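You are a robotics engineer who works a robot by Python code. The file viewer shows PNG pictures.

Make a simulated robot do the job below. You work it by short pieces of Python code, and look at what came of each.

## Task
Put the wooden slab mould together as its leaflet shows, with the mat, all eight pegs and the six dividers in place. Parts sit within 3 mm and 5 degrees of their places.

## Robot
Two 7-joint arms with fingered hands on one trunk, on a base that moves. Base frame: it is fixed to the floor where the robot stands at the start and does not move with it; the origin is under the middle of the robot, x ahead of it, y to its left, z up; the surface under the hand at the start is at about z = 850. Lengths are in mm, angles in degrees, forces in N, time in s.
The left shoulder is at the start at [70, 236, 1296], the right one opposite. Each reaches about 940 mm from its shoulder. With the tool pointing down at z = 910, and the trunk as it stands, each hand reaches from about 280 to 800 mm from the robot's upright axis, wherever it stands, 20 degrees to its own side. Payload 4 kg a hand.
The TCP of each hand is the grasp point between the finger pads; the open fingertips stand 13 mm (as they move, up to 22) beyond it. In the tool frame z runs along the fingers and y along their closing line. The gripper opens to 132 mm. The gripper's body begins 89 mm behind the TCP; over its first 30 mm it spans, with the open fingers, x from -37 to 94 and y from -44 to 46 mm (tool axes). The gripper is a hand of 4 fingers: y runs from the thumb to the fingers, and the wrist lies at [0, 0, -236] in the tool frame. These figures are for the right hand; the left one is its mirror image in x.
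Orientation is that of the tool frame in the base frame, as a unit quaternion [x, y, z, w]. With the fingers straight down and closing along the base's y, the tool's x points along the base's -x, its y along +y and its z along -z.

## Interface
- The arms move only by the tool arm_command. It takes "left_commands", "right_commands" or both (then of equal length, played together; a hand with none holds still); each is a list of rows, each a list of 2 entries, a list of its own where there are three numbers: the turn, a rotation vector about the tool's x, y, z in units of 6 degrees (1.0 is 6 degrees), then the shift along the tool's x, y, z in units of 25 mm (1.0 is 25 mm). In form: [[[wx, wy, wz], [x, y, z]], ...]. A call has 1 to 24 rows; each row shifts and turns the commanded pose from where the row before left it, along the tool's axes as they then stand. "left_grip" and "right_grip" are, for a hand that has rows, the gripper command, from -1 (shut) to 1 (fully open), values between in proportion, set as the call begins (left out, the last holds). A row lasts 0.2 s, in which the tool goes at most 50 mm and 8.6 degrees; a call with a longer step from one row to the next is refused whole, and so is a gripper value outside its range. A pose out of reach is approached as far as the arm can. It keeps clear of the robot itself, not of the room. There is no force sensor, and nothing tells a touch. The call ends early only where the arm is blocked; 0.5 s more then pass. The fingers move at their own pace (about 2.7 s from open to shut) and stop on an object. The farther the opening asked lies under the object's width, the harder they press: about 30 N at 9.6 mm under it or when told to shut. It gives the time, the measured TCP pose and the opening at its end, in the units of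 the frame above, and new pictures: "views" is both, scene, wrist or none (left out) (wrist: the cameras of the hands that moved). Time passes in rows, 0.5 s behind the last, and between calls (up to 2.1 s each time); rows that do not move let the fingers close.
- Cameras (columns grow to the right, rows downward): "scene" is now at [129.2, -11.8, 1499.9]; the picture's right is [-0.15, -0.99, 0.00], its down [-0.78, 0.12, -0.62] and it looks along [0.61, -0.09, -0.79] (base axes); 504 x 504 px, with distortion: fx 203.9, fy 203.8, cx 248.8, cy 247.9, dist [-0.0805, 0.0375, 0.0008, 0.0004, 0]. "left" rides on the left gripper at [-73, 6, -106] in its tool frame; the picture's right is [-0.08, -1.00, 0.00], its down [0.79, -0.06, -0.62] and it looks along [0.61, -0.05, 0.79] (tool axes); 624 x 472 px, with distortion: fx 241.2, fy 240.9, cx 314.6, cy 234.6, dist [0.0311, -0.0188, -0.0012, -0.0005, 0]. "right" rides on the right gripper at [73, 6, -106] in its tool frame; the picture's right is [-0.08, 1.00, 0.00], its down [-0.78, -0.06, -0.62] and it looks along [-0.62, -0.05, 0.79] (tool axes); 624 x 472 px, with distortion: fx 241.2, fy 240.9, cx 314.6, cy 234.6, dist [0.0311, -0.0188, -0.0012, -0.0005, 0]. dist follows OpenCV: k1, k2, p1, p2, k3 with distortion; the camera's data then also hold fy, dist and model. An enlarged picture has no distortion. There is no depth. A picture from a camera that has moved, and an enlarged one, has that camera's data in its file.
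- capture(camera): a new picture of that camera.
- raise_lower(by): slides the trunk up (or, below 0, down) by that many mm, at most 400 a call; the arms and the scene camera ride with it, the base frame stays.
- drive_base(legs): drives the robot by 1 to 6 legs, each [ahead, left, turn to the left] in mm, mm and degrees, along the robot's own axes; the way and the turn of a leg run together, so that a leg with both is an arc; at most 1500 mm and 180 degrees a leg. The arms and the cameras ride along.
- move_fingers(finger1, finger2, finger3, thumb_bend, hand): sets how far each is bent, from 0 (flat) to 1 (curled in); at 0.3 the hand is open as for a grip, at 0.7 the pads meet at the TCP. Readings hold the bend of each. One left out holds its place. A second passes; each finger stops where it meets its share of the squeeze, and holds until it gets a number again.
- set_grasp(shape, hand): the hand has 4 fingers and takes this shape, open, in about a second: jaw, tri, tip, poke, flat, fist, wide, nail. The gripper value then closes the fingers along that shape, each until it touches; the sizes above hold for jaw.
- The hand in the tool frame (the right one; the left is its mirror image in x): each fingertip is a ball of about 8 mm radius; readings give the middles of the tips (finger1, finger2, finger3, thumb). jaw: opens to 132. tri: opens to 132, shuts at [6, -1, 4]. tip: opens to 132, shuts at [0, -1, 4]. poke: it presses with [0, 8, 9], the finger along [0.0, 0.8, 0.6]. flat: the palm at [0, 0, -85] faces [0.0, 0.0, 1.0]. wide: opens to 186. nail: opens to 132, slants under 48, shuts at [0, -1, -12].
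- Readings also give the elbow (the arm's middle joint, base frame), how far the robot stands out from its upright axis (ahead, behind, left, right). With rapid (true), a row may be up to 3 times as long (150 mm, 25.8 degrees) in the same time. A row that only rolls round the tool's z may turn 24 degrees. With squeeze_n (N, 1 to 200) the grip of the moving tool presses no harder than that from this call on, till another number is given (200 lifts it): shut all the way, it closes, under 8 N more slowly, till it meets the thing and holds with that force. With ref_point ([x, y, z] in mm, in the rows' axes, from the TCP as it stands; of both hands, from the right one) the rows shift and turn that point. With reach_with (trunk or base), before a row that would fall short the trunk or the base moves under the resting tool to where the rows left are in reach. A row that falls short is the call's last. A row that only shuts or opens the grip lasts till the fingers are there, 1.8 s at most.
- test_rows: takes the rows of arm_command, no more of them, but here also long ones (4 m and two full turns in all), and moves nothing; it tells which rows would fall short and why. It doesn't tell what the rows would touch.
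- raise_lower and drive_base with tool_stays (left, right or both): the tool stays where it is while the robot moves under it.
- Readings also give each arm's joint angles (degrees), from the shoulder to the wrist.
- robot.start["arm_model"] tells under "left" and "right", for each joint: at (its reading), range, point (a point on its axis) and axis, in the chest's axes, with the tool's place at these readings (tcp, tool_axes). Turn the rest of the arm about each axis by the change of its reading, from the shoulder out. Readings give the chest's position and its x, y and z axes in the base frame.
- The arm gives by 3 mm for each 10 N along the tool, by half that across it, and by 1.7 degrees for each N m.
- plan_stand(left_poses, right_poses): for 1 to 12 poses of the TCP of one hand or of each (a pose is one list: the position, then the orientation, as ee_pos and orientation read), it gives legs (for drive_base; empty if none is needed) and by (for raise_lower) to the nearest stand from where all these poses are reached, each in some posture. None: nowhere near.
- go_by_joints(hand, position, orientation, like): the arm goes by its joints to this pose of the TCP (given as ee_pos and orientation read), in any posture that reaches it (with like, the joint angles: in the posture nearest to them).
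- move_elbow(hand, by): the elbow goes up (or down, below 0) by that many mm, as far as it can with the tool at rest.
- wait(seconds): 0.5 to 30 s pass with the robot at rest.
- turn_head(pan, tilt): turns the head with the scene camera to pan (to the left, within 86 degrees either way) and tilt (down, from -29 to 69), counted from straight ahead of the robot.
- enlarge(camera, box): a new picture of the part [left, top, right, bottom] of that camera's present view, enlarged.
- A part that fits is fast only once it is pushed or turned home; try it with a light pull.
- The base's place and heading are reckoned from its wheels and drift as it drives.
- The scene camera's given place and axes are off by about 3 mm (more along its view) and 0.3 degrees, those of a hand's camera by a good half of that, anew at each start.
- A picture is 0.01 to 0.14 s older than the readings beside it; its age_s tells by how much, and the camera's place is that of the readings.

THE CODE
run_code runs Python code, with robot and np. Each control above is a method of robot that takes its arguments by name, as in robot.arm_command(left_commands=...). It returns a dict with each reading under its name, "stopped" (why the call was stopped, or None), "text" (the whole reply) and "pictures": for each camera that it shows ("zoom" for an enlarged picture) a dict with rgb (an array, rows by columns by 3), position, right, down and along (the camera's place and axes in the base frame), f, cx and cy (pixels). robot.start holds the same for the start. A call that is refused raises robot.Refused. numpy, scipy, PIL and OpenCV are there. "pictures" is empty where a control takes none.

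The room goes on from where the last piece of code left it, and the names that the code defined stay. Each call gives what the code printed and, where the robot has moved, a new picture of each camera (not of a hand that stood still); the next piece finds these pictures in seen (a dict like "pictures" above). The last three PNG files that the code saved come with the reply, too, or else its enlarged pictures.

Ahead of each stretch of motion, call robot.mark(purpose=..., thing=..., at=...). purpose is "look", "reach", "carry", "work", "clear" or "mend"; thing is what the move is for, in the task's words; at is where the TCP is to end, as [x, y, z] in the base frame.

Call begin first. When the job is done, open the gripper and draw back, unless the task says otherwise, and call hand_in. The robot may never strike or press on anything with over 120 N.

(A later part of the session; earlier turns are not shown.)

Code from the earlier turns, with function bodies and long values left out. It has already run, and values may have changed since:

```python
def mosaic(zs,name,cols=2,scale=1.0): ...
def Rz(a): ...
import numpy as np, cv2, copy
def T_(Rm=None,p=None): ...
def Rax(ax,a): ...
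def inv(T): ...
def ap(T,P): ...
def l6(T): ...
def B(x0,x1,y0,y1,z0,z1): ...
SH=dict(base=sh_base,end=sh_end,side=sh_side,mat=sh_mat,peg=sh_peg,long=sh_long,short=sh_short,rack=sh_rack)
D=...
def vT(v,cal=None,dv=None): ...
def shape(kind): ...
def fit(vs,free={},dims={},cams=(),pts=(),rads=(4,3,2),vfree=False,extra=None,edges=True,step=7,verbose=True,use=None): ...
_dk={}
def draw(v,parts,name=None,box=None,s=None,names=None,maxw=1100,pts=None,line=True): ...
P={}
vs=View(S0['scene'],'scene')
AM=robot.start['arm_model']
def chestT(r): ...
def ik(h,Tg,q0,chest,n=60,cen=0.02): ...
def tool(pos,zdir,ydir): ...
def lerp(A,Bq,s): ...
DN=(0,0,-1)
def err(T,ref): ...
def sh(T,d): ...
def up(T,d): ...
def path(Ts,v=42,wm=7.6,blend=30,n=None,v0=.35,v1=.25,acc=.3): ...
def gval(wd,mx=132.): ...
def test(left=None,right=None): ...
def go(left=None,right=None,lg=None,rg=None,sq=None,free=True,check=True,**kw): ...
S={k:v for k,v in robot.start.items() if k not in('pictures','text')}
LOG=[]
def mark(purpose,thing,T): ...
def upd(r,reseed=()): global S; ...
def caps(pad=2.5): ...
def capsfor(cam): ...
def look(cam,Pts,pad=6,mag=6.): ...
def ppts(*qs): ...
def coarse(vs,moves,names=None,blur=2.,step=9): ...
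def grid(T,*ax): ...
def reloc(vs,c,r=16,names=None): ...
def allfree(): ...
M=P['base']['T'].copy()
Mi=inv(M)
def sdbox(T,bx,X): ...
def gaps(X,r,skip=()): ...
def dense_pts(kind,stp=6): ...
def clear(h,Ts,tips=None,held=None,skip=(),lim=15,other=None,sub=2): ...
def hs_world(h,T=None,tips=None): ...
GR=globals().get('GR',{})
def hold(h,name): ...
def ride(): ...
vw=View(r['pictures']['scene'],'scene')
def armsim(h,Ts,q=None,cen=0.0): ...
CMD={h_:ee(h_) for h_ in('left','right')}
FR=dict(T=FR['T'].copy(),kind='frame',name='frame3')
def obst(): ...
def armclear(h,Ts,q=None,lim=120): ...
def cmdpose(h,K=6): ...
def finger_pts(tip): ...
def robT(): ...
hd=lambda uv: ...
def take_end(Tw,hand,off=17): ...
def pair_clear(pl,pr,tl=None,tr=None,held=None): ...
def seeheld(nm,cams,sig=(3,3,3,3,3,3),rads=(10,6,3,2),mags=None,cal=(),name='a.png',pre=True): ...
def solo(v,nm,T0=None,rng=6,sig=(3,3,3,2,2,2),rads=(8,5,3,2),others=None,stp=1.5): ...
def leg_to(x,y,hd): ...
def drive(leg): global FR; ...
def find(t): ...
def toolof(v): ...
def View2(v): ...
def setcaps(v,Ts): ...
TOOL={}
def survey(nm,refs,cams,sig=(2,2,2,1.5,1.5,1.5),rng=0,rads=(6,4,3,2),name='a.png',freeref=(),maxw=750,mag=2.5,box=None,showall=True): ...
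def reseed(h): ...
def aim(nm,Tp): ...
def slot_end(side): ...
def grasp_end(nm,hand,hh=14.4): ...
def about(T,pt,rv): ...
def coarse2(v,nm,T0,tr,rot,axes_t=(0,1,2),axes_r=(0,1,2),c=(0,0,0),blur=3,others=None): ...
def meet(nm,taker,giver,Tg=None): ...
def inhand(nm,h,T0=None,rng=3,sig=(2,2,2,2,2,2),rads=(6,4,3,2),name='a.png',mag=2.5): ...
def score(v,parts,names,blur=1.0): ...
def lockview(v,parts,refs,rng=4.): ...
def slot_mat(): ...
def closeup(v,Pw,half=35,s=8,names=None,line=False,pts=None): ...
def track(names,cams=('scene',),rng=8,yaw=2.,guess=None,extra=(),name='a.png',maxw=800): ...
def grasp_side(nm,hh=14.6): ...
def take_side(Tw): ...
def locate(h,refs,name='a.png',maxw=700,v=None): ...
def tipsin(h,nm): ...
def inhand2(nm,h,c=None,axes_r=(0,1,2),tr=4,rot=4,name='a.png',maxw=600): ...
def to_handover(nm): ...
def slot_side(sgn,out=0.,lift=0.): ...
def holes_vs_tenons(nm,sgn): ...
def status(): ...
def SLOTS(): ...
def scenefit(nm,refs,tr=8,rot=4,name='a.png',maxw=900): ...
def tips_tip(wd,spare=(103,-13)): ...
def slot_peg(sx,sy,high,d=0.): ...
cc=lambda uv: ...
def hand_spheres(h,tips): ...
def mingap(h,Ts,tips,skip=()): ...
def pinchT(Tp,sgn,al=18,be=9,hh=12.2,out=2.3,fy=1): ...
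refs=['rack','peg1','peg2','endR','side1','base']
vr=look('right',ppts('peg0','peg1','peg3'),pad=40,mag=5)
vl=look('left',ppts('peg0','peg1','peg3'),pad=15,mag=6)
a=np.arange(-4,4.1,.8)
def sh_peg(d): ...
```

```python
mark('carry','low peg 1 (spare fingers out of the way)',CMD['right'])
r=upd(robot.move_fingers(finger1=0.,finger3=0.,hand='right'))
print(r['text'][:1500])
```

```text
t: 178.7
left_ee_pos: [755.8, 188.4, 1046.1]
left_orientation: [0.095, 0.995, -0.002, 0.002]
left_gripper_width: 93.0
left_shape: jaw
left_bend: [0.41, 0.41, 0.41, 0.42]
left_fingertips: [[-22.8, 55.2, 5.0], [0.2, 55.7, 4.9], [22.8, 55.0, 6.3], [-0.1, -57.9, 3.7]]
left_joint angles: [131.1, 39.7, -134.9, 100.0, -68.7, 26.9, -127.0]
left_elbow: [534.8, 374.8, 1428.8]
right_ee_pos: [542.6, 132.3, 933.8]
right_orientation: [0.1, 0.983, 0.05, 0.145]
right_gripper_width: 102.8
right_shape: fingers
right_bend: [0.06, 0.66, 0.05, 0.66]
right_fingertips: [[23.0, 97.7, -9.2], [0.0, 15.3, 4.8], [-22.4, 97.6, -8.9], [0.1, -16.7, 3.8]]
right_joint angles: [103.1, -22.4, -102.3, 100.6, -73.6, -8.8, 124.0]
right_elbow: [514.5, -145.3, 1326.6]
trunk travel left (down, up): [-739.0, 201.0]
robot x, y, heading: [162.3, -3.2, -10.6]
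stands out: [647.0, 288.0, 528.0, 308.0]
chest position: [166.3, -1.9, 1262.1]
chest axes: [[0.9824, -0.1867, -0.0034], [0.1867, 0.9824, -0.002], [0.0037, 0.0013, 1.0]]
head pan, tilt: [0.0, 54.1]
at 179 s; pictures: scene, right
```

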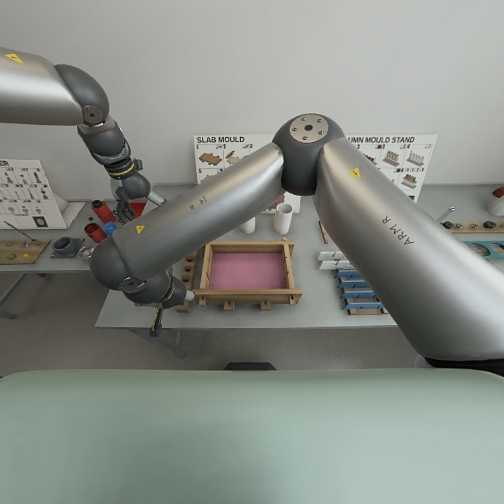

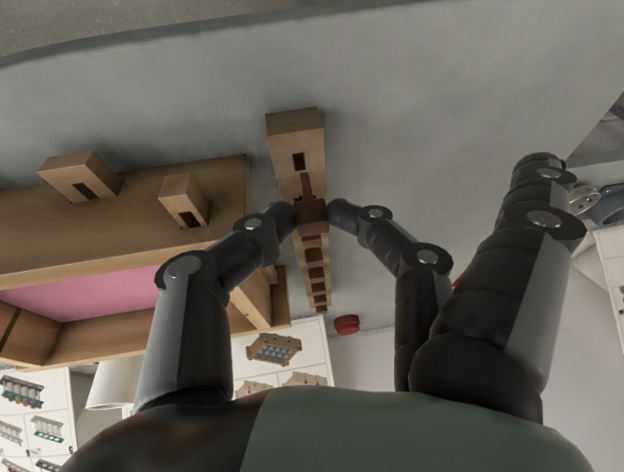

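```python
def slot_peg(sx,sy,high,xc=100.):
    if not high: return P['base']['T']@T_(None,[sx*xc,sy*D['bty'],0])
    e=P['endR' if sy>0 else 'endL']['T']; y=ap(inv(P['base']['T'])@e,[0,0,0])[1]
    return P['base']['T']@T_(None,[sx*xc,y,-D['gd']+D['et1']])
reseed('right')
Tt=aim('peg0',slot_peg(-1,-1,False,100.6))
HV=sh(Tt,(-3,0,31))
pr=path([CMD['right'],sh(CMD['right'],(-8,-8,34)),sh(HV,(-7,12,48)),HV],blend=22)
tp=[[23,103,-12],[0,15.3,4.8],[-23,102,-12],[0,-16.7,3.8]]
clear('right',pr,tips=tp,held='peg0'); print(len(pr)); armclear('right',pr)
G7=pinchT(P['peg7']['T'],+1,al=17,be=7,hh=12.2,out=2.0,fy=1)
H7=up(G7,24)
pl=path([CMD['left'],up(H7,45),H7],n=len(pr))
clear('left',pl,tips=tips_tip(80)); clear('left',[H7,G7],tips=tips_tip(26)); armclear('left',pl); print(len(pl))
pair_clear(pl,pr,tips_tip(100),tp)
print(test(left=pl,right=pr))
for dz in (16,14,12,10): print(dz,mingap('right',[up(Tt,dz)],tp,skip=('peg0',)))
```

```text
right gaps: part-side1 4.2@9, hand-side1 4.8@9, part-base 7.5@9 of 9
10
right arm gaps: [] end q [ 104.   15. -111.  143.  -73.  -24.  127.] miss 6.1
left gaps: all > 15 of 9
left gaps: hand-rack 3.1@1, hand-peg7 4.6@1 of 1
left arm gaps: [] end q [  98.   -2. -146.   38.  -81.   54. -147.] miss 0.4
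10
hand-hand [172, 180, 201, 211, 225, 241, 259, 266, 264, 263]
True
16 (np.float64(1.8), 'side1')
14 (np.float64(-0.1), 'side1')
12 (np.float64(-2.1), 'side1')
10 (np.float64(-4.1), 'side1')
at 179 s; pictures: scene
```

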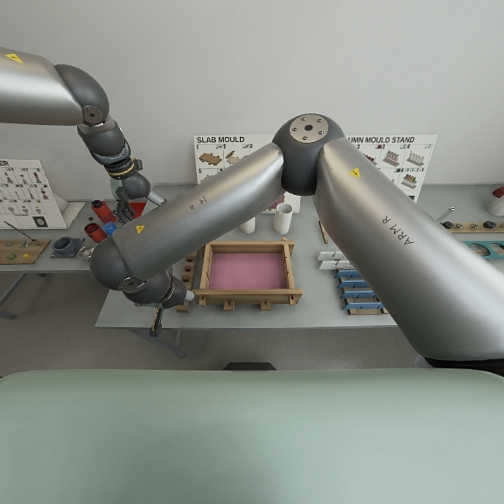

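```python
print(AM['right']['range'],AM['left']['range'])
A=armsim('right',pr+[up(Tt,16)]); print(A.round(0))
print(test(right=pr+[up(Tt,16)]), test(right=pr+[sh(HV,(-15,0,10))]))
```

```text
[[-66.0, 170.0], [-23.0, 147.0], [-147.0, 147.0], [2.0, 144.0], [-84.0, 84.0], [-115.0, 115.0], [-172.0, 172.0]] [[-66.0, 170.0], [-23.0, 147.0], [-147.0, 147.0], [2.0, 144.0], [-84.0, 84.0], [-115.0, 115.0], [-172.0, 172.0]]
[[ 106.  -22. -101.  103.  -74.   -7.  126.    0. -118.  -82.  465.]
 [ 109.  -19.  -99.  107.  -74.   -5.  128.    0. -118.  -94.  486.]
 [ 110.  -14. -100.  115.  -73.   -6.  131.    0. -109. -123.  496.]
 [ 111.   -9. -101.  123.  -72.   -7.  133.    0. -102. -154.  503.]
 [ 112.   -3. -102.  130.  -72.   -9.  134.    0.  -97. -187.  508.]
 [ 112.    2. -103.  137.  -72.  -11.  134.    0.  -94. -223.  511.]
 [ 112.    9. -105.  143.  -72.  -12.  133.    0.  -95. -263.  511.]
 [ 109.   13. -107.  144.  -73.  -17.  130.    6.  -91. -290.  490.]
 [ 105.   14. -110.  144.  -73.  -22.  128.    0.  -85. -295.  468.]
 [ 104.   15. -111.  143.  -73.  -24.  127.    0.  -84. -299.  457.]
 [ 101.   15. -113.  141.  -73.  -26.  125.    0.  -81. -300.  441.]]
TEST 11 rows: ['right hand would fall short: row 11 (row 11: joint 4, 5 at its end (1 is at the shoulder); short by 7.0 mm and 0.0 degrees; the last pose is in reach with the trunk moved by 50.0 mm; with reach_with the robot looks for a place from which the rows are in reach)']
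True False
at 179 s; pictures: scene
```

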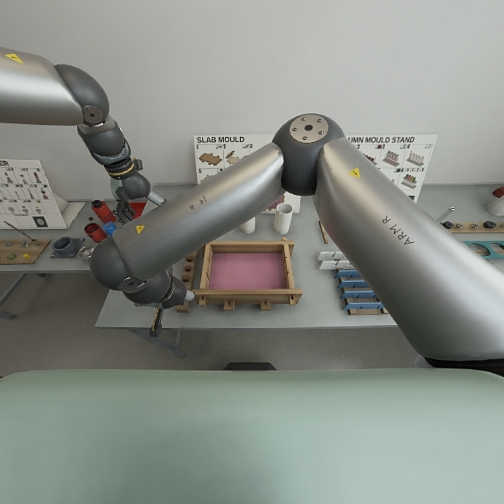

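```python
def reach(h,T,dz=0,q=None,dx=0):
    c=sh(FR['T']@chestT(S),(dx,0,dz));q,ep,er,el=ik(h,T,S[h+'_joint angles'] if q is None else q,c,60,.02);rg=np.array(AM[h]['range'])
    mg=np.minimum(q-rg[:,0],rg[:,1]-q);return 'miss %.0f/%.0f mg %.0f(j%d) %s'%(ep,er,mg.min(),mg.argmin()+1,q.round(0).astype(int).tolist())
for dz in (0,50,90):
    print('--- trunk',dz)
    print('R near-low hover',reach('right',sh(HV,(-7,12,48)),dz)); print('R near-low',reach('right',up(Tt,16),dz))
    print('L G7',reach('left',G7,dz))
    for sy in (1,-1): print('L far-low',sy,reach('left',up(pinchT(slot_peg(1,sy,False),1,17,7),14),dz))
    print('L near-low fy-1',reach('left',up(pinchT(slot_peg(-1,1,False),-1,14,10,fy=-1),14),dz))
```

```text
--- trunk 0
R near-low hover miss 9/1 mg 0(j4) [117, 12, -111, 144, -66, -14, 131]
R near-low miss 0/0 mg 3(j4) [105, 14, -117, 141, -66, -26, 123]
L G7 miss 10/1 mg 0(j3) [93, -4, -147, 32, -80, 55, -149]
L far-low 1 miss 0/0 mg 11(j5) [102, -6, -134, 58, -73, 45, -120]
L far-low -1 miss 6/4 mg 0(j2) [100, -23, -147, 42, -60, 65, -108]
L near-low fy-1 miss 81/59 mg 0(j2) [148, -23, -147, 141, 5, -17, -172]
--- trunk 50
R near-low hover miss 0/0 mg 2(j4) [109, 9, -116, 142, -66, -23, 129]
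R near-low miss 0/0 mg 8(j4) [94, 15, -119, 136, -68, -35, 118]
L G7 miss 25/4 mg 0(j3) [88, -5, -147, 29, -74, 55, -145]
L far-low 1 miss 0/0 mg 11(j5) [94, -7, -133, 51, -73, 41, -122]
L far-low -1 miss 13/7 mg 0(j2) [93, -23, -147, 37, -58, 63, -107]
L near-low fy-1 miss 126/62 mg 0(j2) [141, -23, -147, 136, 7, -16, -172]
--- trunk 90
R near-low hover miss 0/0 mg 6(j4) [100, 10, -119, 138, -67, -31, 125]
R near-low miss 0/0 mg 14(j4) [85, 17, -118, 130, -69, -41, 110]
L G7 miss 50/7 mg 0(j3) [84, -6, -147, 27, -67, 56, -140]
L far-low 1 miss 0/0 mg 11(j5) [88, -10, -134, 44, -73, 40, -125]
L far-low -1 miss 40/9 mg 0(j2) [90, -23, -147, 39, -49, 61, -100]
L near-low fy-1 miss 164/65 mg 0(j2) [135, -23, -147, 132, 8, -15, -172]
at 179 s; pictures: none, as the robot has not moved
```

```python
qL=np.array(S['left_joint angles']); qL2=qL.copy(); qL2[6]=50
for dz,dx in ((-50,0),(-100,0),(-150,0),(0,60),(-50,60)):
    print('--- trunk',dz,'base',dx)
    print('L G7',reach('left',G7,dz,dx=dx)); print('L G7+60',reach('left',up(G7,70),dz,dx=dx))
    for sy in (1,-1): print('L far-low',sy,reach('left',up(pinchT(slot_peg(1,sy,False),1,17,7),14),dz,dx=dx))
    print('L far-low -1 +70',reach('left',up(pinchT(slot_peg(1,-1,False),1,17,7),70),dz,dx=dx))
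    print('L near-low fy-1',reach('left',up(pinchT(slot_peg(-1,1,False),-1,14,10,fy=-1),30),dz,q=qL2,dx=dx))
```

```text
--- trunk -50 base 0
L G7 miss 9/1 mg 0(j3) [99, -3, -147, 37, -83, 57, -150]
L G7+60 miss 36/6 mg 0(j3) [108, -3, -147, 43, -84, 63, -152]
L far-low 1 miss 0/0 mg 12(j5) [108, -6, -135, 62, -72, 50, -119]
L far-low -1 miss 5/3 mg 0(j2) [107, -23, -147, 47, -59, 69, -107]
L far-low -1 +70 miss 9/3 mg 0(j2) [115, -23, -147, 51, -56, 74, -104]
L near-low fy-1 miss 9/1 mg 0(j4) [113, 24, -110, 144, -66, -13, 120]
--- trunk -100 base 0
L G7 miss 25/4 mg 0(j3) [106, -3, -147, 41, -84, 60, -151]
L G7+60 miss 71/11 mg 0(j3) [115, -4, -147, 47, -84, 69, -152]
L far-low 1 miss 0/0 mg 9(j3) [115, -7, -138, 64, -72, 57, -119]
L far-low -1 miss 8/3 mg 0(j2) [114, -23, -147, 51, -57, 74, -105]
L far-low -1 +70 miss 24/4 mg 0(j2) [122, -23, -147, 54, -50, 80, -99]
L near-low fy-1 miss 19/3 mg 0(j4) [120, 27, -103, 144, -67, -2, 121]
--- trunk -150 base 0
L G7 miss 56/9 mg 0(j3) [113, -4, -147, 45, -84, 66, -152]
L G7+60 miss 139/19 mg 0(j3) [126, -6, -147, 57, -71, 80, -143]
L far-low 1 miss 0/0 mg 5(j3) [122, -9, -142, 65, -70, 65, -120]
L far-low -1 miss 22/4 mg 0(j2) [121, -23, -147, 54, -51, 79, -100]
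L far-low -1 +70 miss 43/6 mg 0(j2) [129, -23, -147, 56, -40, 86, -92]
L near-low fy-1 miss 16/2 mg 0(j4) [127, 29, -99, 144, -66, 9, 121]
--- trunk 0 base 60
L G7 miss 0/0 mg 10(j5) [102, 12, -133, 66, -74, 36, -130]
L G7+60 miss 0/0 mg 9(j5) [111, 11, -136, 71, -75, 43, -129]
L far-low 1 miss 0/0 mg 14(j5) [104, 2, -126, 79, -70, 35, -107]
L far-low -1 miss 0/0 mg 7(j2) [102, -16, -128, 61, -71, 45, -106]
L far-low -1 +70 miss 0/0 mg 8(j2) [110, -15, -129, 65, -69, 51, -103]
L near-low fy-1 miss 47/7 mg 0(j4) [103, 14, -112, 144, -72, -27, 135]
--- trunk -50 base 60
L G7 miss 0/0 mg 9(j5) [109, 12, -135, 70, -75, 41, -129]
L G7+60 miss 0/0 mg 8(j3) [118, 10, -139, 72, -76, 49, -131]
L far-low 1 miss 0/0 mg 14(j5) [111, 3, -127, 82, -70, 41, -106]
L far-low -1 miss 0/0 mg 8(j2) [109, -15, -128, 65, -70, 50, -104]
L far-low -1 +70 miss 0/0 mg 8(j2) [117, -15, -130, 67, -68, 58, -103]
L near-low fy-1 miss 71/11 mg 0(j4) [109, 18, -102, 144, -74, -14, 137]
at 179 s; pictures: none, as the robot has not moved
```

```python
for k in range(1,8): print(k,l6(Mi@P['peg%d'%k]['T']).round(1))
TIPS=lambda wd:tips_tip(wd,(103,-12))
for pg in ('peg2','peg3','peg4'):
  for al,be in ((14,10),(16,9),(16,11),(14,8)):
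    G=pinchT(P[pg]['T'],-1,al,be,hh=12.8,out=2.,fy=-1); s=hand_spheres('left',TIPS(26)); g=gaps(ap(G,s[:,:3]),s[:,3]); 
    T2=pinchT(slot_peg(-1,1,False,100.4),-1,al,be,hh=12.8,out=2.,fy=-1)
    print(pg,al,be,[(k,round(v,1)) for k,v in sorted(g.items(),key=lambda kv:kv[1])[:4]],ap(inv(P[pg]['T'])@G,TIPS(15))[[1,3],2].round(1),[mingap('left',[up(T2,z)],TIPS(15),skip=('peg0',)) for z in (14,10,6)])
qL2=qL.copy(); qL2[6]=60
G=pinchT(P['peg3']['T'],-1,15,10,fy=-1)
print(reach('left',G,50,q=qL2)); print(reach('left',up(pinchT(slot_peg(-1,1,False),-1,15,10,fy=-1),30),50,q=qL2)); print(reach('left',up(pinchT(slot_peg(-1,1,False),-1,15,10,fy=-1),80),50,q=qL2))
```

```text
1 [-97.3 196.6   1.5   0.    0.    0. ]
2 [-59.3 196.6   1.4   0.    0.    0. ]
3 [-21.3 196.6   1.4   0.    0.    0. ]
4 [ 16.7 196.6   1.4   0.    0.    0. ]
5 [ 54.7 196.6   1.4   0.    0.    0. ]
6 [ 92.7 196.6   1.4   0.    0.    0. ]
7 [130.7 196.6   1.4   0.    0.    0. ]
peg2 14 10 [('rack', np.float64(2.5)), ('endR', np.float64(3.4)), ('peg2', np.float64(4.5)), ('side1', np.float64(15.4))] [14.8 10.9] [(np.float64(0.1), 'side1'), (np.float64(0.1), 'side1'), (np.float64(-3.6), 'side1')]
peg2 16 9 [('endR', np.float64(2.0)), ('rack', np.float64(2.9)), ('peg2', np.float64(4.6)), ('side1', np.float64(13.4))] [14.5 11.2] [(np.float64(0.1), 'side1'), (np.float64(-0.7), 'side1'), (np.float64(-4.7), 'side1')]
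peg2 16 11 [('rack', np.float64(2.2)), ('endR', np.float64(3.1)), ('peg2', np.float64(4.5)), ('side1', np.float64(14.5))] [15.1 10.6] [(np.float64(0.1), 'side1'), (np.float64(0.1), 'side1'), (np.float64(-1.3), 'side1')]
peg2 14 8 [('endR', np.float64(2.1)), ('rack', np.float64(3.3)), ('peg2', np.float64(4.6)), ('side1', np.float64(14.5))] [14.2 11.4] [(np.float64(0.1), 'side1'), (np.float64(-3.1), 'side1'), (np.float64(-7.1), 'side1')]
peg3 14 10 [('rack', np.float64(2.5)), ('endR', np.float64(3.3)), ('peg3', np.float64(4.5)), ('peg2', np.float64(24.7))] [14.8 10.9] [(np.float64(0.1), 'side1'), (np.float64(0.1), 'side1'), (np.float64(-3.6), 'side1')]
peg3 16 9 [('endR', np.float64(1.9)), ('rack', np.float64(2.9)), ('peg3', np.float64(4.6)), ('peg2', np.float64(24.6))] [14.5 11.2] [(np.float64(0.1), 'side1'), (np.float64(-0.7), 'side1'), (np.float64(-4.7), 'side1')]
peg3 16 11 [('rack', np.float64(2.2)), ('endR', np.float64(3.0)), ('peg3', np.float64(4.5)), ('peg2', np.float64(24.6))] [15.1 10.6] [(np.float64(0.1), 'side1'), (np.float64(0.1), 'side1'), (np.float64(-1.3), 'side1')]
peg3 14 8 [('endR', np.float64(2.1)), ('rack', np.float64(3.3)), ('peg3', np.float64(4.6)), ('base', np.float64(24.7))] [14.2 11.4] [(np.float64(0.1), 'side1'), (np.float64(-3.1), 'side1'), (np.float64(-7.1), 'side1')]
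peg4 14 10 [('rack', np.float64(2.5)), ('endR', np.float64(3.2)), ('side2', np.float64(3.3)), ('peg4', np.float64(4.5))] [14.8 10.9] [(np.float64(0.1), 'side1'), (np.float64(0.1), 'side1'), (np.float64(-3.6), 'side1')]
peg4 16 9 [('endR', np.float64(1.9)), ('rack', np.float64(2.9)), ('side2', np.float64(4.0)), ('peg4', np.float64(4.6))] [14.5 11.2] [(np.float64(0.1), 'side1'), (np.float64(-0.7), 'side1'), (np.float64(-4.7), 'side1')]
peg4 16 11 [('rack', np.float64(2.2)), ('endR', np.float64(3.0)), ('side2', np.float64(4.2)), ('peg4', np.float64(4.5))] [15.1 10.6] [(np.float64(0.1), 'side1'), (np.float64(0.1), 'side1'), (np.float64(-1.3), 'side1')]
peg4 14 8 [('endR', np.float64(2.0)), ('side2', np.float64(3.3)), ('rack', np.float64(3.3)), ('peg4', np.float64(4.6))] [14.2 11.4] [(np.float64(0.1), 'side1'), (np.float64(-3.1), 'side1'), (np.float64(-7.1), 'side1')]
miss 0/0 mg 22(j4) [78, 57, -100, 122, -60, -25, 60]
miss 0/0 mg 6(j4) [94, 23, -116, 138, -67, -33, 112]
miss 0/0 mg 1(j4) [105, 21, -115, 143, -66, -24, 118]
at 179 s; pictures: none, as the robot has not moved
```

```python
G2=pinchT(P['peg2']['T'],-1,14.5,10,hh=12.8,out=2.,fy=-1); H2=up(G2,22)
C0r=up(CMD['right'],50); C0l=up(CMD['left'],50)
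pr=path([C0r,sh(HV,(-9,140,52)),sh(HV,(-8,25,16)),HV],blend=30)
mid=lerp(C0l,H2,.5)
# turn the left hand the way its last joint has room for
def rollpath(A,Bq,sign,k=4):
    """way points from A to Bq with the turn about the vertical going the given way"""
    Rr=Bq[:3,:3]@A[:3,:3].T; ya=np.degrees(np.arctan2(Rr[1,0]-Rr[0,1],Rr[0,0]+Rr[1,1]))
    if ya*sign<0: ya+=360*sign
    B0=T_(Rz(-ya)@Bq[:3,:3],Bq[:3,3]); out=[]
    for s in np.linspace(0,1,k+1):
        T=lerp(A,B0,s); T[:3,:3]=Rz(ya*s)@T[:3,:3]; out.append(T)
    return out,ya
for sg in (1,-1):
    W,ya=rollpath(C0l,H2,sg); A=armsim('left',[up(T,-50) for T in W[:3]]); print(sg,ya,A[:,:8].round(0))
```

```text
1 181.5849359628222 [[ 131.   39. -135.  100.  -69.   27. -127.    0.]
 [ 125.   39. -133.  104.  -68.   25.  -77.    0.]
 [ 119.   45. -130.  110.  -62.   21.  -28.    0.]]
-1 -178.4150640371778 [[ 131.   39. -135.  100.  -69.   27. -127.    0.]
 [ 129.   35. -137.  108.  -64.   22. -161.    0.]
 [ 135.   23. -147.  121.  -44.   12. -172.   51.]]
at 179 s; pictures: none, as the robot has not moved
```

```python
W,ya=rollpath(C0l,up(H2,0),1,6)
for i,dz in ((1,10),(2,25),(3,40),(4,45),(5,40)): W[i]=up(W[i],dz)
pl=path(W,wm=8.4,blend=40,v0=.5,v1=.3,acc=.35); print(len(pl),len(pr))
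clear('left',pl[:12],tips=TIPS(132)); clear('left',pl[12:],tips=TIPS(26),lim=25)
clear('right',pr,tips=tp,held='peg0'); pair_clear(pl,pr,TIPS(60),tp)
```

```text
24 9
left gaps: all > 15 of 11
left gaps: hand-peg2 11.7@11, hand-endR 18.0@11, hand-side1 22.1@10, hand-rack 24.1@11 of 11
right gaps: part-side1 4.2@8, hand-side1 4.8@8, part-base 7.5@8 of 8
hand-hand [177, 180, 187, 198, 213, 233, 251, 256, 247, 228, 210, 192, 174, 158, 142, 127, 114, 102, 93, 76, 60, 51, 49, 50]
at 179 s; pictures: none, as the robot has not moved
```

```python
mark('carry','low peg 1',up(Tt,16))
z0=S['chest position'][2]
upd(robot.raise_lower(by=50)); print(S['chest position'][2]-z0, S['right_fingertips'])
CMD['right']=C0r.copy(); CMD['left']=C0l.copy()
upd(robot.set_grasp(shape='tip',hand='left'))
go(left=pl,right=pr,lg=gval(26),sq=12,free=False)
print(S['right_fingertips'],S['left_fingertips'],S['chest position']); ride()
```

```text
47.30000000000018 [[22.1, 101.1, -10.2], [0.0, 15.3, 4.8], [-23.3, 100.2, -8.5], [0.1, -16.7, 3.8]]
left M-pos [-63.4 198.2  40.8] w 25.2 q [98, 57, -122, 132, -53, -24, 68] elbow [-196.  502.  450.] | off (M axes) [-1.17  1.96  0.74  0.17 -0.09 -0.04]
right M-pos [-145.7  -51.1   48.1] w 105.3 q [100, 11, -121, 138, -66, -31, 123] elbow [ -76. -284.  482.] | off (M axes) [-1.54  3.57  0.61 -0.21  0.2   0.09]
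[[22.1, 101.1, -10.2], [0.0, 15.3, 4.8], [-23.3, 100.2, -8.5], [0.1, -16.7, 3.8]] [[-23.6, 102.8, -12.0], [0.5, 20.1, 5.3], [22.9, 99.5, -9.5], [-0.3, -23.7, 4.8]] [165.7, -5.6, 1312.0]
at 186 s; pictures: scene, right, left
```

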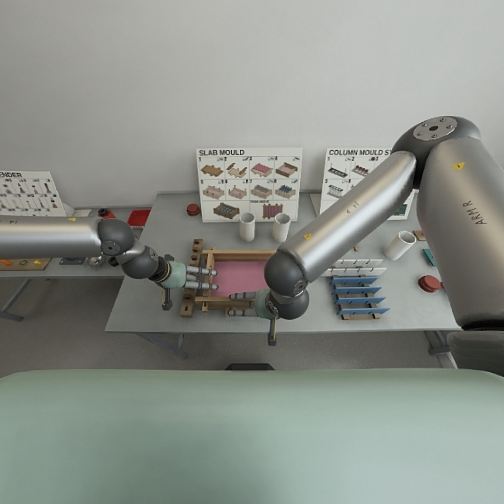

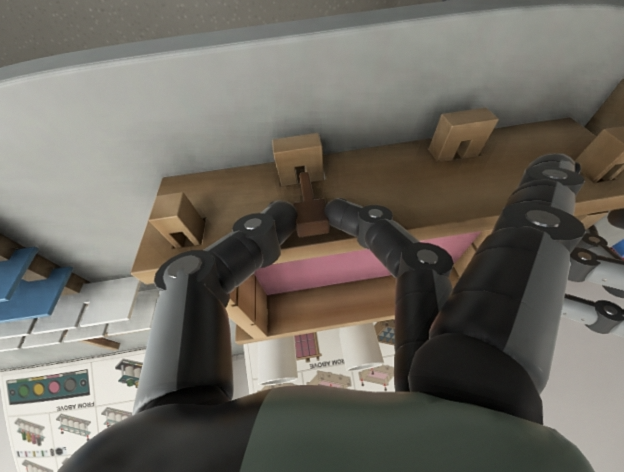

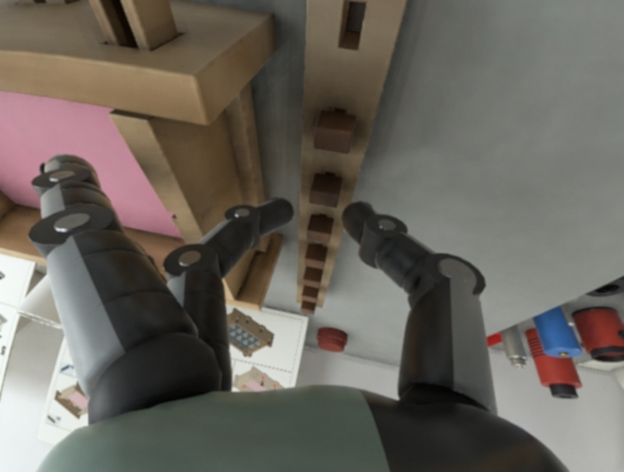

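```python
def pegview(h,nm,refs,ctr,half=45,mag=4,name='a.png',freeref=(),wide=True):
    """own camera: a wide view for the camera's place, a sharp one round ctr for the detail"""
    vw=look(h,ppts(*refs),pad=8,mag=2.5); View2(vw); setcaps(vw,{})
    if nm in GR: P[nm]['T']=toolof(vw)@GR[nm][1]
    pr_={**P,**({nm:dict(P[nm],skip=True)} if nm in GR else {})}
    lockview(vw,pr_,refs)
    vs=look(h,np.atleast_2d(ctr),pad=half,mag=mag); View2(vs); vs['dv']=vw['dv']; vs['T']=vw['T']; setcaps(vw,{}); setcaps(vs,{})
    for it in range(2):
        if nm in GR: P[nm]['T']=toolof(vw)@GR[nm][1]
        pr_={**P,**({nm:dict(P[nm],skip=True)} if nm in GR else {})}
        fit([(vw,pr_),(vs,pr_)],[(P[k],sg) for k,sg in freeref],rads=(4,3),vfree=True,use=refs,verbose=(it==1))
    TOOL[h]=toolof(vw); print(h,'dv',vw['dv'].round(2),'tool-cmd',err(TOOL[h],CMD[h]).round(2))
    if nm in GR:
        P[nm]['T']=TOOL[h]@GR[nm][1]
    return vw,vs
def pegfit(vs,h,nm,sig=(.5,.5,.5,2,2,1),rads=(8,5,3)):
    c=inv(GR[nm][1])@[0,-1,3.8,1]
    fit([(vs,P)],[(P[nm],list(sig))],rads=rads,use=[nm],step=5); GR[nm]=(h,inv(TOOL[h])@P[nm]['T']); tipsin(h,nm)
def pegrel(nm,Ts):
    d=inv(Ts)@P[nm]['T']; print(nm,'head',d[:3,3].round(2),'tip',ap(d,[0,0,-D['psl']]).round(2),'rot',l6(d)[3:].round(2))
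vw,vs=pegview('right','peg0',['base','side1','endL'],ap(P['peg0']['T'],[0,0,-18]),half=50,freeref=[(P['side1'],[1,.7,.01,.01,.3,.3])])
pegfit(vs,'right','peg0'); pegrel('peg0',slot_peg(-1,-1,False,100.6)); status()
mosaic([draw(vs,P,maxw=700,box=[0,0,vs['ok'].shape[1],vs['ok'].shape[0]],names=['peg0','base','side1']),draw(vw,P,maxw=800,names=['peg0','base','side1','endL'])],'a.png')
```

```text
Traceback (most recent call last):
  File "code124", line 21, in <module>
    vw,vs=pegview('right','peg0',['base','side1','endL'],ap(P['peg0']['T'],[0,0,-18]),half=50,freeref=[(P['side1'],[1,.7,.01,.01,.3,.3])])
          ~~~~~~~^^^^^^^^^^^^^^^^^^^^^^^^^^^^^^^^^^^^^^^^^^^^^^^^^^^^^^^^^^^^^^^^^^^^^^^^^^^^^^^^^^^^^^^^^^^^^^^^^^^^^^^^^^^^^^^^^^^^^^^^^
  File "code124", line 11, in pegview
    fit([(vw,pr_),(vs,pr_)],[(P[k],sg) for k,sg in freeref],rads=(4,3),vfree=True,use=refs,verbose=(it==1))
                              ~^^^
TypeError: unhashable type: 'dict'
at 186 s; pictures: 959_zoom.png, 960_zoom.png, 962_zoom.png
```

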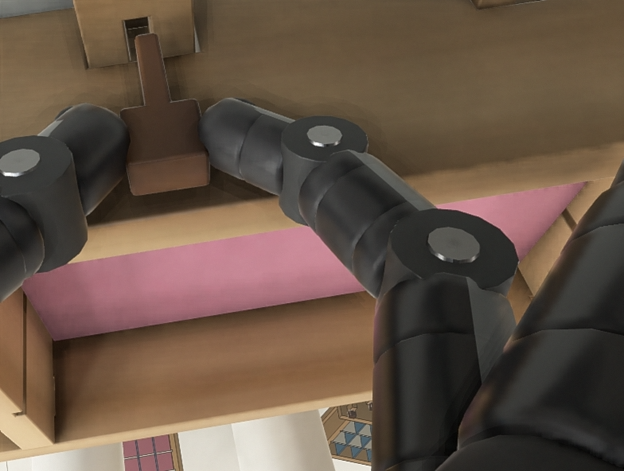

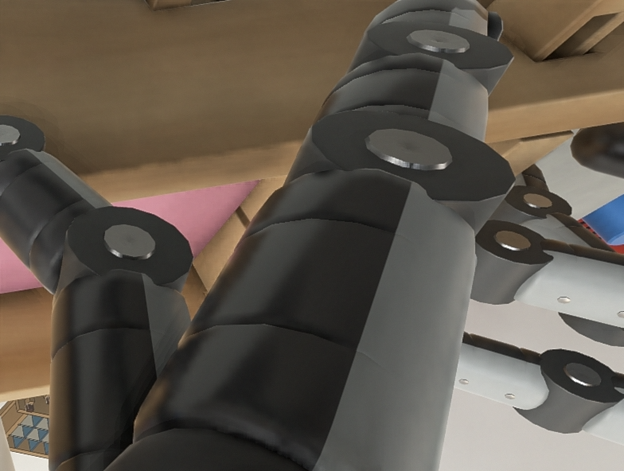

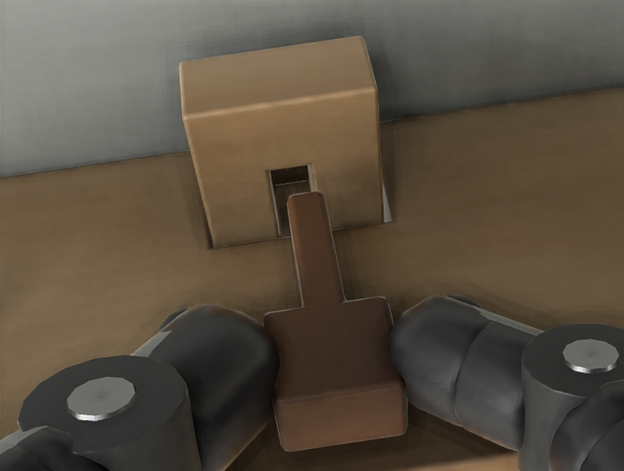

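```python
vw,vs=pegview('right','peg0',['base','side1','endL'],ap(P['peg0']['T'],[0,0,-18]),half=50,freeref=[('side1',[1,.7,.01,.01,.3,.3])])
pegfit(vs,'right','peg0'); pegrel('peg0',slot_peg(-1,-1,False,100.6)); status()
full=lambda v:[0,0,v['ok'].shape[1],v['ok'].shape[0]]
mosaic([draw(vs,P,maxw=800,box=full(vs),names=['peg0','base','side1']),draw(vw,P,maxw=800,names=['peg0','base','side1','endL'])],'a.png')
```

```text
edges 897 median |r| 0.48 px
  side1 moved [ 0.06 -0.01 -0.    0.   -0.1   0.02] sd [0.07 0.05 0.01 0.01 0.08 0.03]
right dv [-1.58  0.54 -0.26 -0.08 -0.01  0.09] tool-cmd [-0.4   1.64  1.97 -0.19  0.23  0.06]
edges 137 median |r| 0.27 px
  peg0 moved [ 0.01 -0.09  0.02 -0.02  0.09 -1.47] sd [0.2  0.02 0.19 0.09 0.25 0.24]
tips in peg0 [[-31.5, 98.9, 32.3], [-3.7, 15.4, 13.9], [12.5, 97.7, 43.8], [-3.3, -16.4, 10.8]]
peg0 head [-3.44  1.5  32.97] tip [-3.58  1.41  9.47] rot [-0.22  0.32 -1.41]
base [-35.91   0.58  -0.01  -0.01  -0.02   0.05]
  endL [ 1.14  0.21  0.46  0.41 -0.06 -0.14]
  endR [ 1.25  0.28  0.44  0.21  0.01 -0.14]
  mat [-0.01 -0.07  0.42  0.02  0.04 -0.09]
  side2 [ 1.8  -0.81 -0.08  0.   -0.03 -0.08]
  side1 [-0.47  0.8  -0.18  0.13 -0.7   0.03]
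at 186 s; pictures: a.png
```

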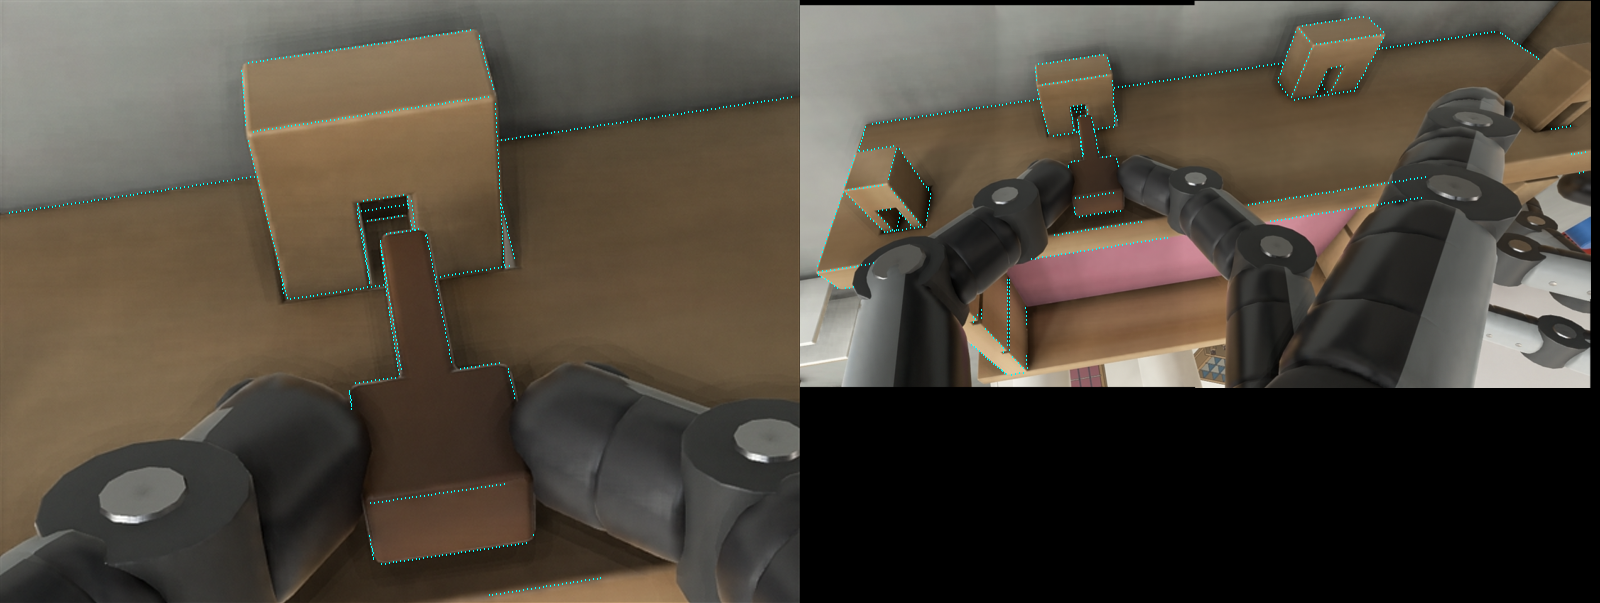

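```python
vwl,vsl=pegview('left','peg2',['rack','peg1','peg2','peg3','endR','side1'],ap(P['peg2']['T'],[0,0,8]),half=55,freeref=[('peg2',[1,.6,.3,1,1,2]),('peg1',[1,.6,.3,1,1,2]),('peg3',[1,.6,.3,1,1,2])])
tipsin('left','peg2'); print(l6(Mi@P['peg2']['T']))
mosaic([draw(vsl,P,maxw=800,box=full(vsl),names=['peg1','peg2','peg3','rack']),draw(vwl,P,maxw=800,names=['rack','peg1','peg2','peg3','endR','side1'])],'a.png')
```

```text
edges 1124 median |r| 0.59 px
  peg2 moved [ 0.11 -0.01 -0.21  0.02  0.36  0.08] sd [0.26 0.07 0.2  0.27 0.47 0.31]
  peg1 moved [-0.11  0.03 -0.02  0.07  0.45 -0.13] sd [0.22 0.08 0.21 0.27 0.53 0.27]
  peg3 moved [-0.06 -0.    0.01 -0.01  0.04  0.03] sd [0.34 0.08 0.22 0.3  0.5  0.38]
left dv [-0.72 -2.04 -0.96 -0.18 -0.23 -0.06] tool-cmd [-1.53  0.33 -0.47 -0.01 -0.22  0.06]
tips in peg2 [[-33.6, -100.1, 61.2], [-4.1, -20.9, 37.2], [11.8, -95.8, 71.3], [-4.2, 22.3, 29.8]]
[-59.25 196.82   0.84   0.04   1.72   0.82]
at 186 s; pictures: a.png
```

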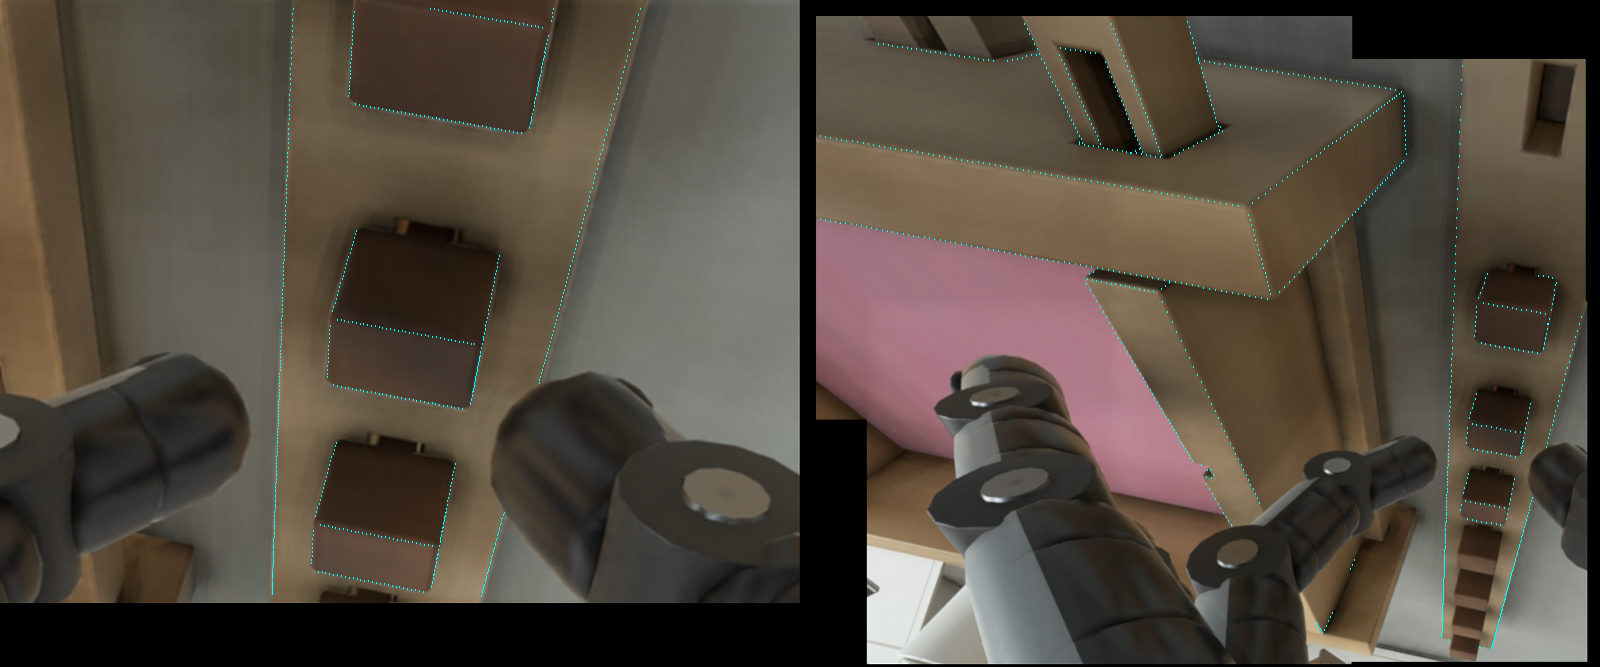

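```python
P['peg2']['T']=M@T_(None,[-59.2,196.8,1.4])
for k,x in ((1,-97.2),(3,-21.2)): P['peg%d'%k]['T']=M@T_(None,[x,196.75,1.4])
tl=S['left_fingertips']; tc=[tl[0],[0,15.3,4.9],tl[2],[0,-16.9,4.0]]
def pinchT(Tp,sgn,al=18,be=9,hh=12.2,out=2.3,fy=1,yc=-1.0):
    R0=tool([0,0,0],DN,(0,fy,0))[:3,:3]
    return Tp@T_(Rax('x',fy*be)@Rax('y',sgn*al)@R0,[sgn*out,0,hh])@T_(None,[0,-yc,-4.4])
def pergap(h,T,tips,key):
    s=hand_spheres(h,tips);X=ap(T,s[:,:3]);d=sdbox(P[key]['T'],shape(P[key]['kind']).boxes,X)-s[:,3];return d[:64].reshape(4,16).min(1).round(1).tolist()
for al,be,hh in ((14.5,10,12.2),(14.5,9,12.2),(14.5,8,12.2),(13,8.5,12.2),(12,8.5,12.2)):
    G=pinchT(P['peg2']['T'],-1,al,be,hh=hh,out=2.3,fy=-1)
    T2=pinchT(slot_peg(-1,1,False,100.),-1,al,be,hh=hh,out=2.3,fy=-1)
    print(al,be,'open',ap(inv(P['peg2']['T'])@G,tl)[[1,3],1:].round(1).tolist(),'shut',ap(inv(P['peg2']['T'])@G,tc)[[1,3],2].round(1),'endR',pergap('left',G,tl,'endR'),'rack',pergap('left',G,tc,'rack')[3],'| wall',pergap('left',up(T2,14),tc,'side1'))
```

```text
14.5 10 open [[-20.9, 15.1], [22.3, 7.8]] shut [14.6  9.8] endR [2.7, 14.8, 5.4, 75.1] rack 1.7 | wall [27.0, 0.1, 1.5, 0.4]
14.5 9 open [[-21.0, 14.8], [22.3, 8.2]] shut [14.3 10.1] endR [2.1, 13.9, 5.0, 75.2] rack 1.9 | wall [27.0, 0.1, -0.2, 0.4]
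14.5 8 open [[-21.0, 14.4], [22.4, 8.6]] shut [14.  10.4] endR [1.4, 13.0, 4.7, 75.2] rack 2.2 | wall [27.0, 0.1, -1.9, 0.4]
13 8.5 open [[-21.0, 14.6], [22.4, 8.4]] shut [14.1 10.2] endR [2.4, 13.5, 4.6, 75.2] rack 2.1 | wall [26.7, 0.1, -1.5, 0.4]
12 8.5 open [[-21.0, 14.6], [22.4, 8.4]] shut [14.1 10.2] endR [2.9, 13.6, 4.5, 75.2] rack 2.1 | wall [26.5, 0.2, -1.9, 0.4]
at 186 s; pictures: none, as the robot has not moved
```

```python
reseed('right'); reseed('left')
Sl=slot_peg(-1,-1,False,100.5)
Tt=aim('peg0',Sl@T_(Rz(-.7)))
G2=pinchT(P['peg2']['T'],-1,14.,9.5,hh=12.5,out=2.3,fy=-1)
pr=path([CMD['right'],up(Tt,D['psl']+2.5)],v=6,n=4); pl=path([CMD['left'],up(G2,10),G2],v=9,blend=5)
print(len(pl),len(pr)); clear('left',pl,lim=6); clear('right',pr,held='peg0',lim=6)
mark('carry','low peg 1',pr[-1])
go(left=pl,right=pr,free=False); ride()
vw,vs=pegview('right','peg0',['base','side1','endL'],ap(P['peg0']['T'],[0,0,-18]),half=50)
pegfit(vs,'right','peg0'); pegrel('peg0',Sl)
vwl,vsl=pegview('left','peg2',['rack','peg1','peg2','peg3','endR','side1'],ap(P['peg2']['T'],[0,0,8]),half=55); tipsin('left','peg2')
mosaic([draw(vs,P,maxw=700,box=full(vs),names=['peg0','base','side1']),draw(vsl,P,maxw=700,box=full(vsl),names=['peg1','peg2','peg3','rack'])],'a.png')
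```

```text
5 4
left gaps: hand-rack 1.6@4, hand-endR 2.9@4, hand-peg2 4.1@4 of 4
right gaps: part-side1 0.9@3, hand-side1 1.9@3, part-base 2.6@3 of 3
left M-pos [-62.4 198.6  19.2] w 25.2 q [95, 56, -122, 129, -51, -24, 66] elbow [-194.  499.  442.] | off (M axes) [ 0.2   2.05  0.91 -0.03  0.24 -0.19]
right M-pos [-141.3  -55.2   39.8] w 105.3 q [99, 12, -122, 137, -65, -34, 120] elbow [ -75. -293.  477.] | off (M axes) [-0.19 -0.52 -2.67  0.08 -0.18 -0.21]
edges 902 median |r| 0.55 px
right dv [-2.8   0.94 -0.49 -0.09  0.09  0.05] tool-cmd [ 0.34 -1.19 -0.67  0.24 -0.15 -0.14]
edges 143 median |r| 0.42 px
  peg0 moved [ 0.02  0.06 -0.31  0.28  1.71 -0.23] sd [0.21 0.03 0.2  0.1  0.24 0.25]
tips in peg0 [[-32.8, 98.9, 31.2], [-4.2, 15.4, 14.0], [10.8, 97.9, 43.9], [-3.6, -16.4, 11.1]]
peg0 head [ 0.41 -1.08 25.03] tip [-0.23 -0.86  1.54] rot [ 0.54  1.56 -1.07]
edges 1034 median |r| 0.68 px
left dv [-1.35 -1.61  0.35 -0.04  0.15  0.07] tool-cmd [ 0.03  0.13  0.62  0.05  0.2  -0.04]
tips in peg2 [[-29.4, -102.4, 41.4], [-1.6, -20.8, 15.8], [16.6, -95.9, 48.3], [-2.5, 22.5, 8.9]]
at 188 s; pictures: scene, right, left, a.png
```

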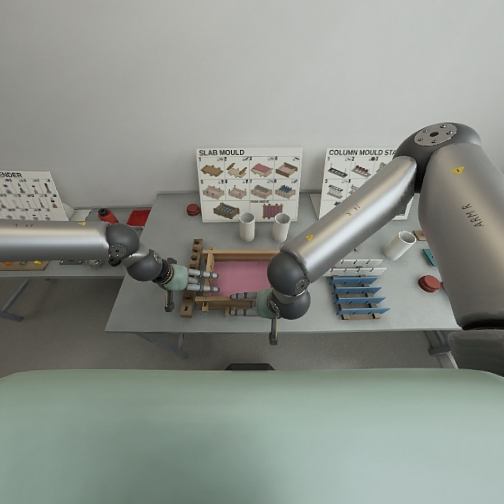

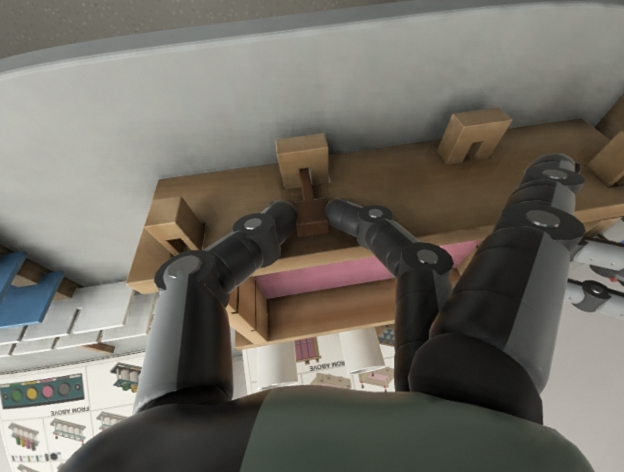

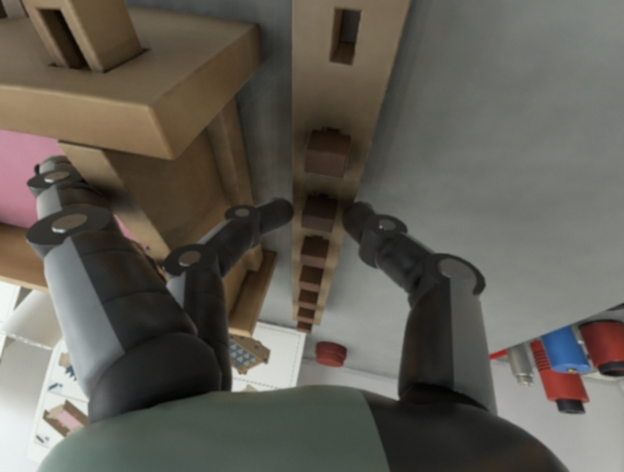

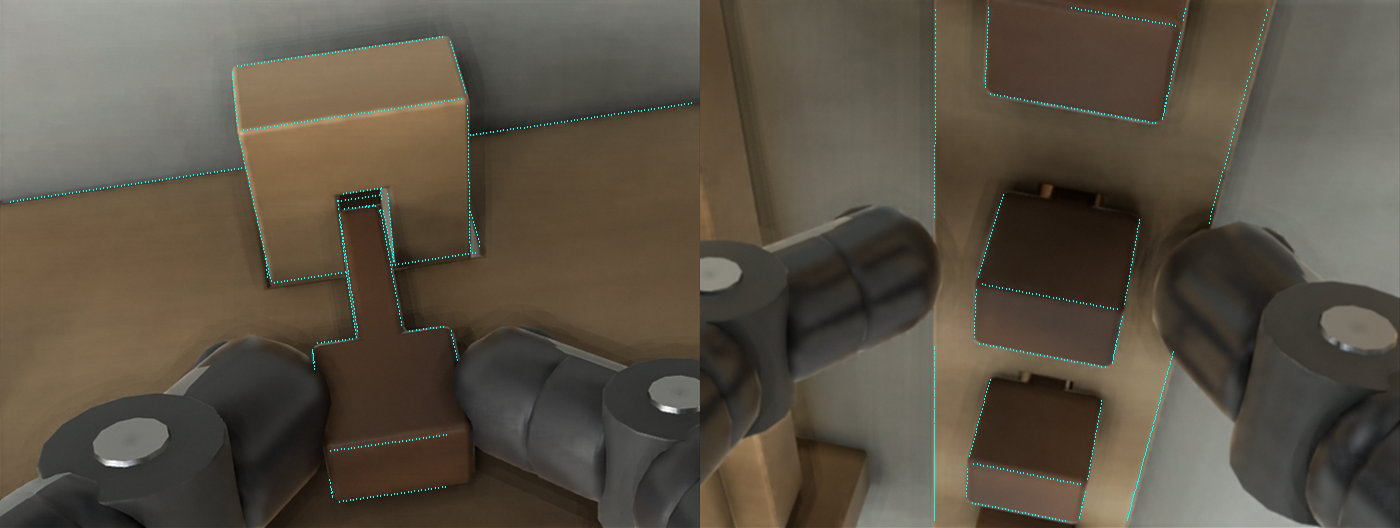

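```python
vz=look('right',np.atleast_2d(ap(Sl,[0,0,0])),pad=22,mag=6); View2(vz); vz['dv']=vw['dv']; vz['T']=vw['T']; setcaps(vz,{})
c=ap(Sl,[0,0,0]); mosaic([closeup(vz,c,half=70,s=5),closeup(vz,c,half=70,s=5,line=True,names=['peg0','base'])],'a.png')
print(ap(inv(Sl),vT(vz)[:3,3]))
```

```text
[-104.64   -5.79  119.09]
at 188 s; pictures: a.png
```

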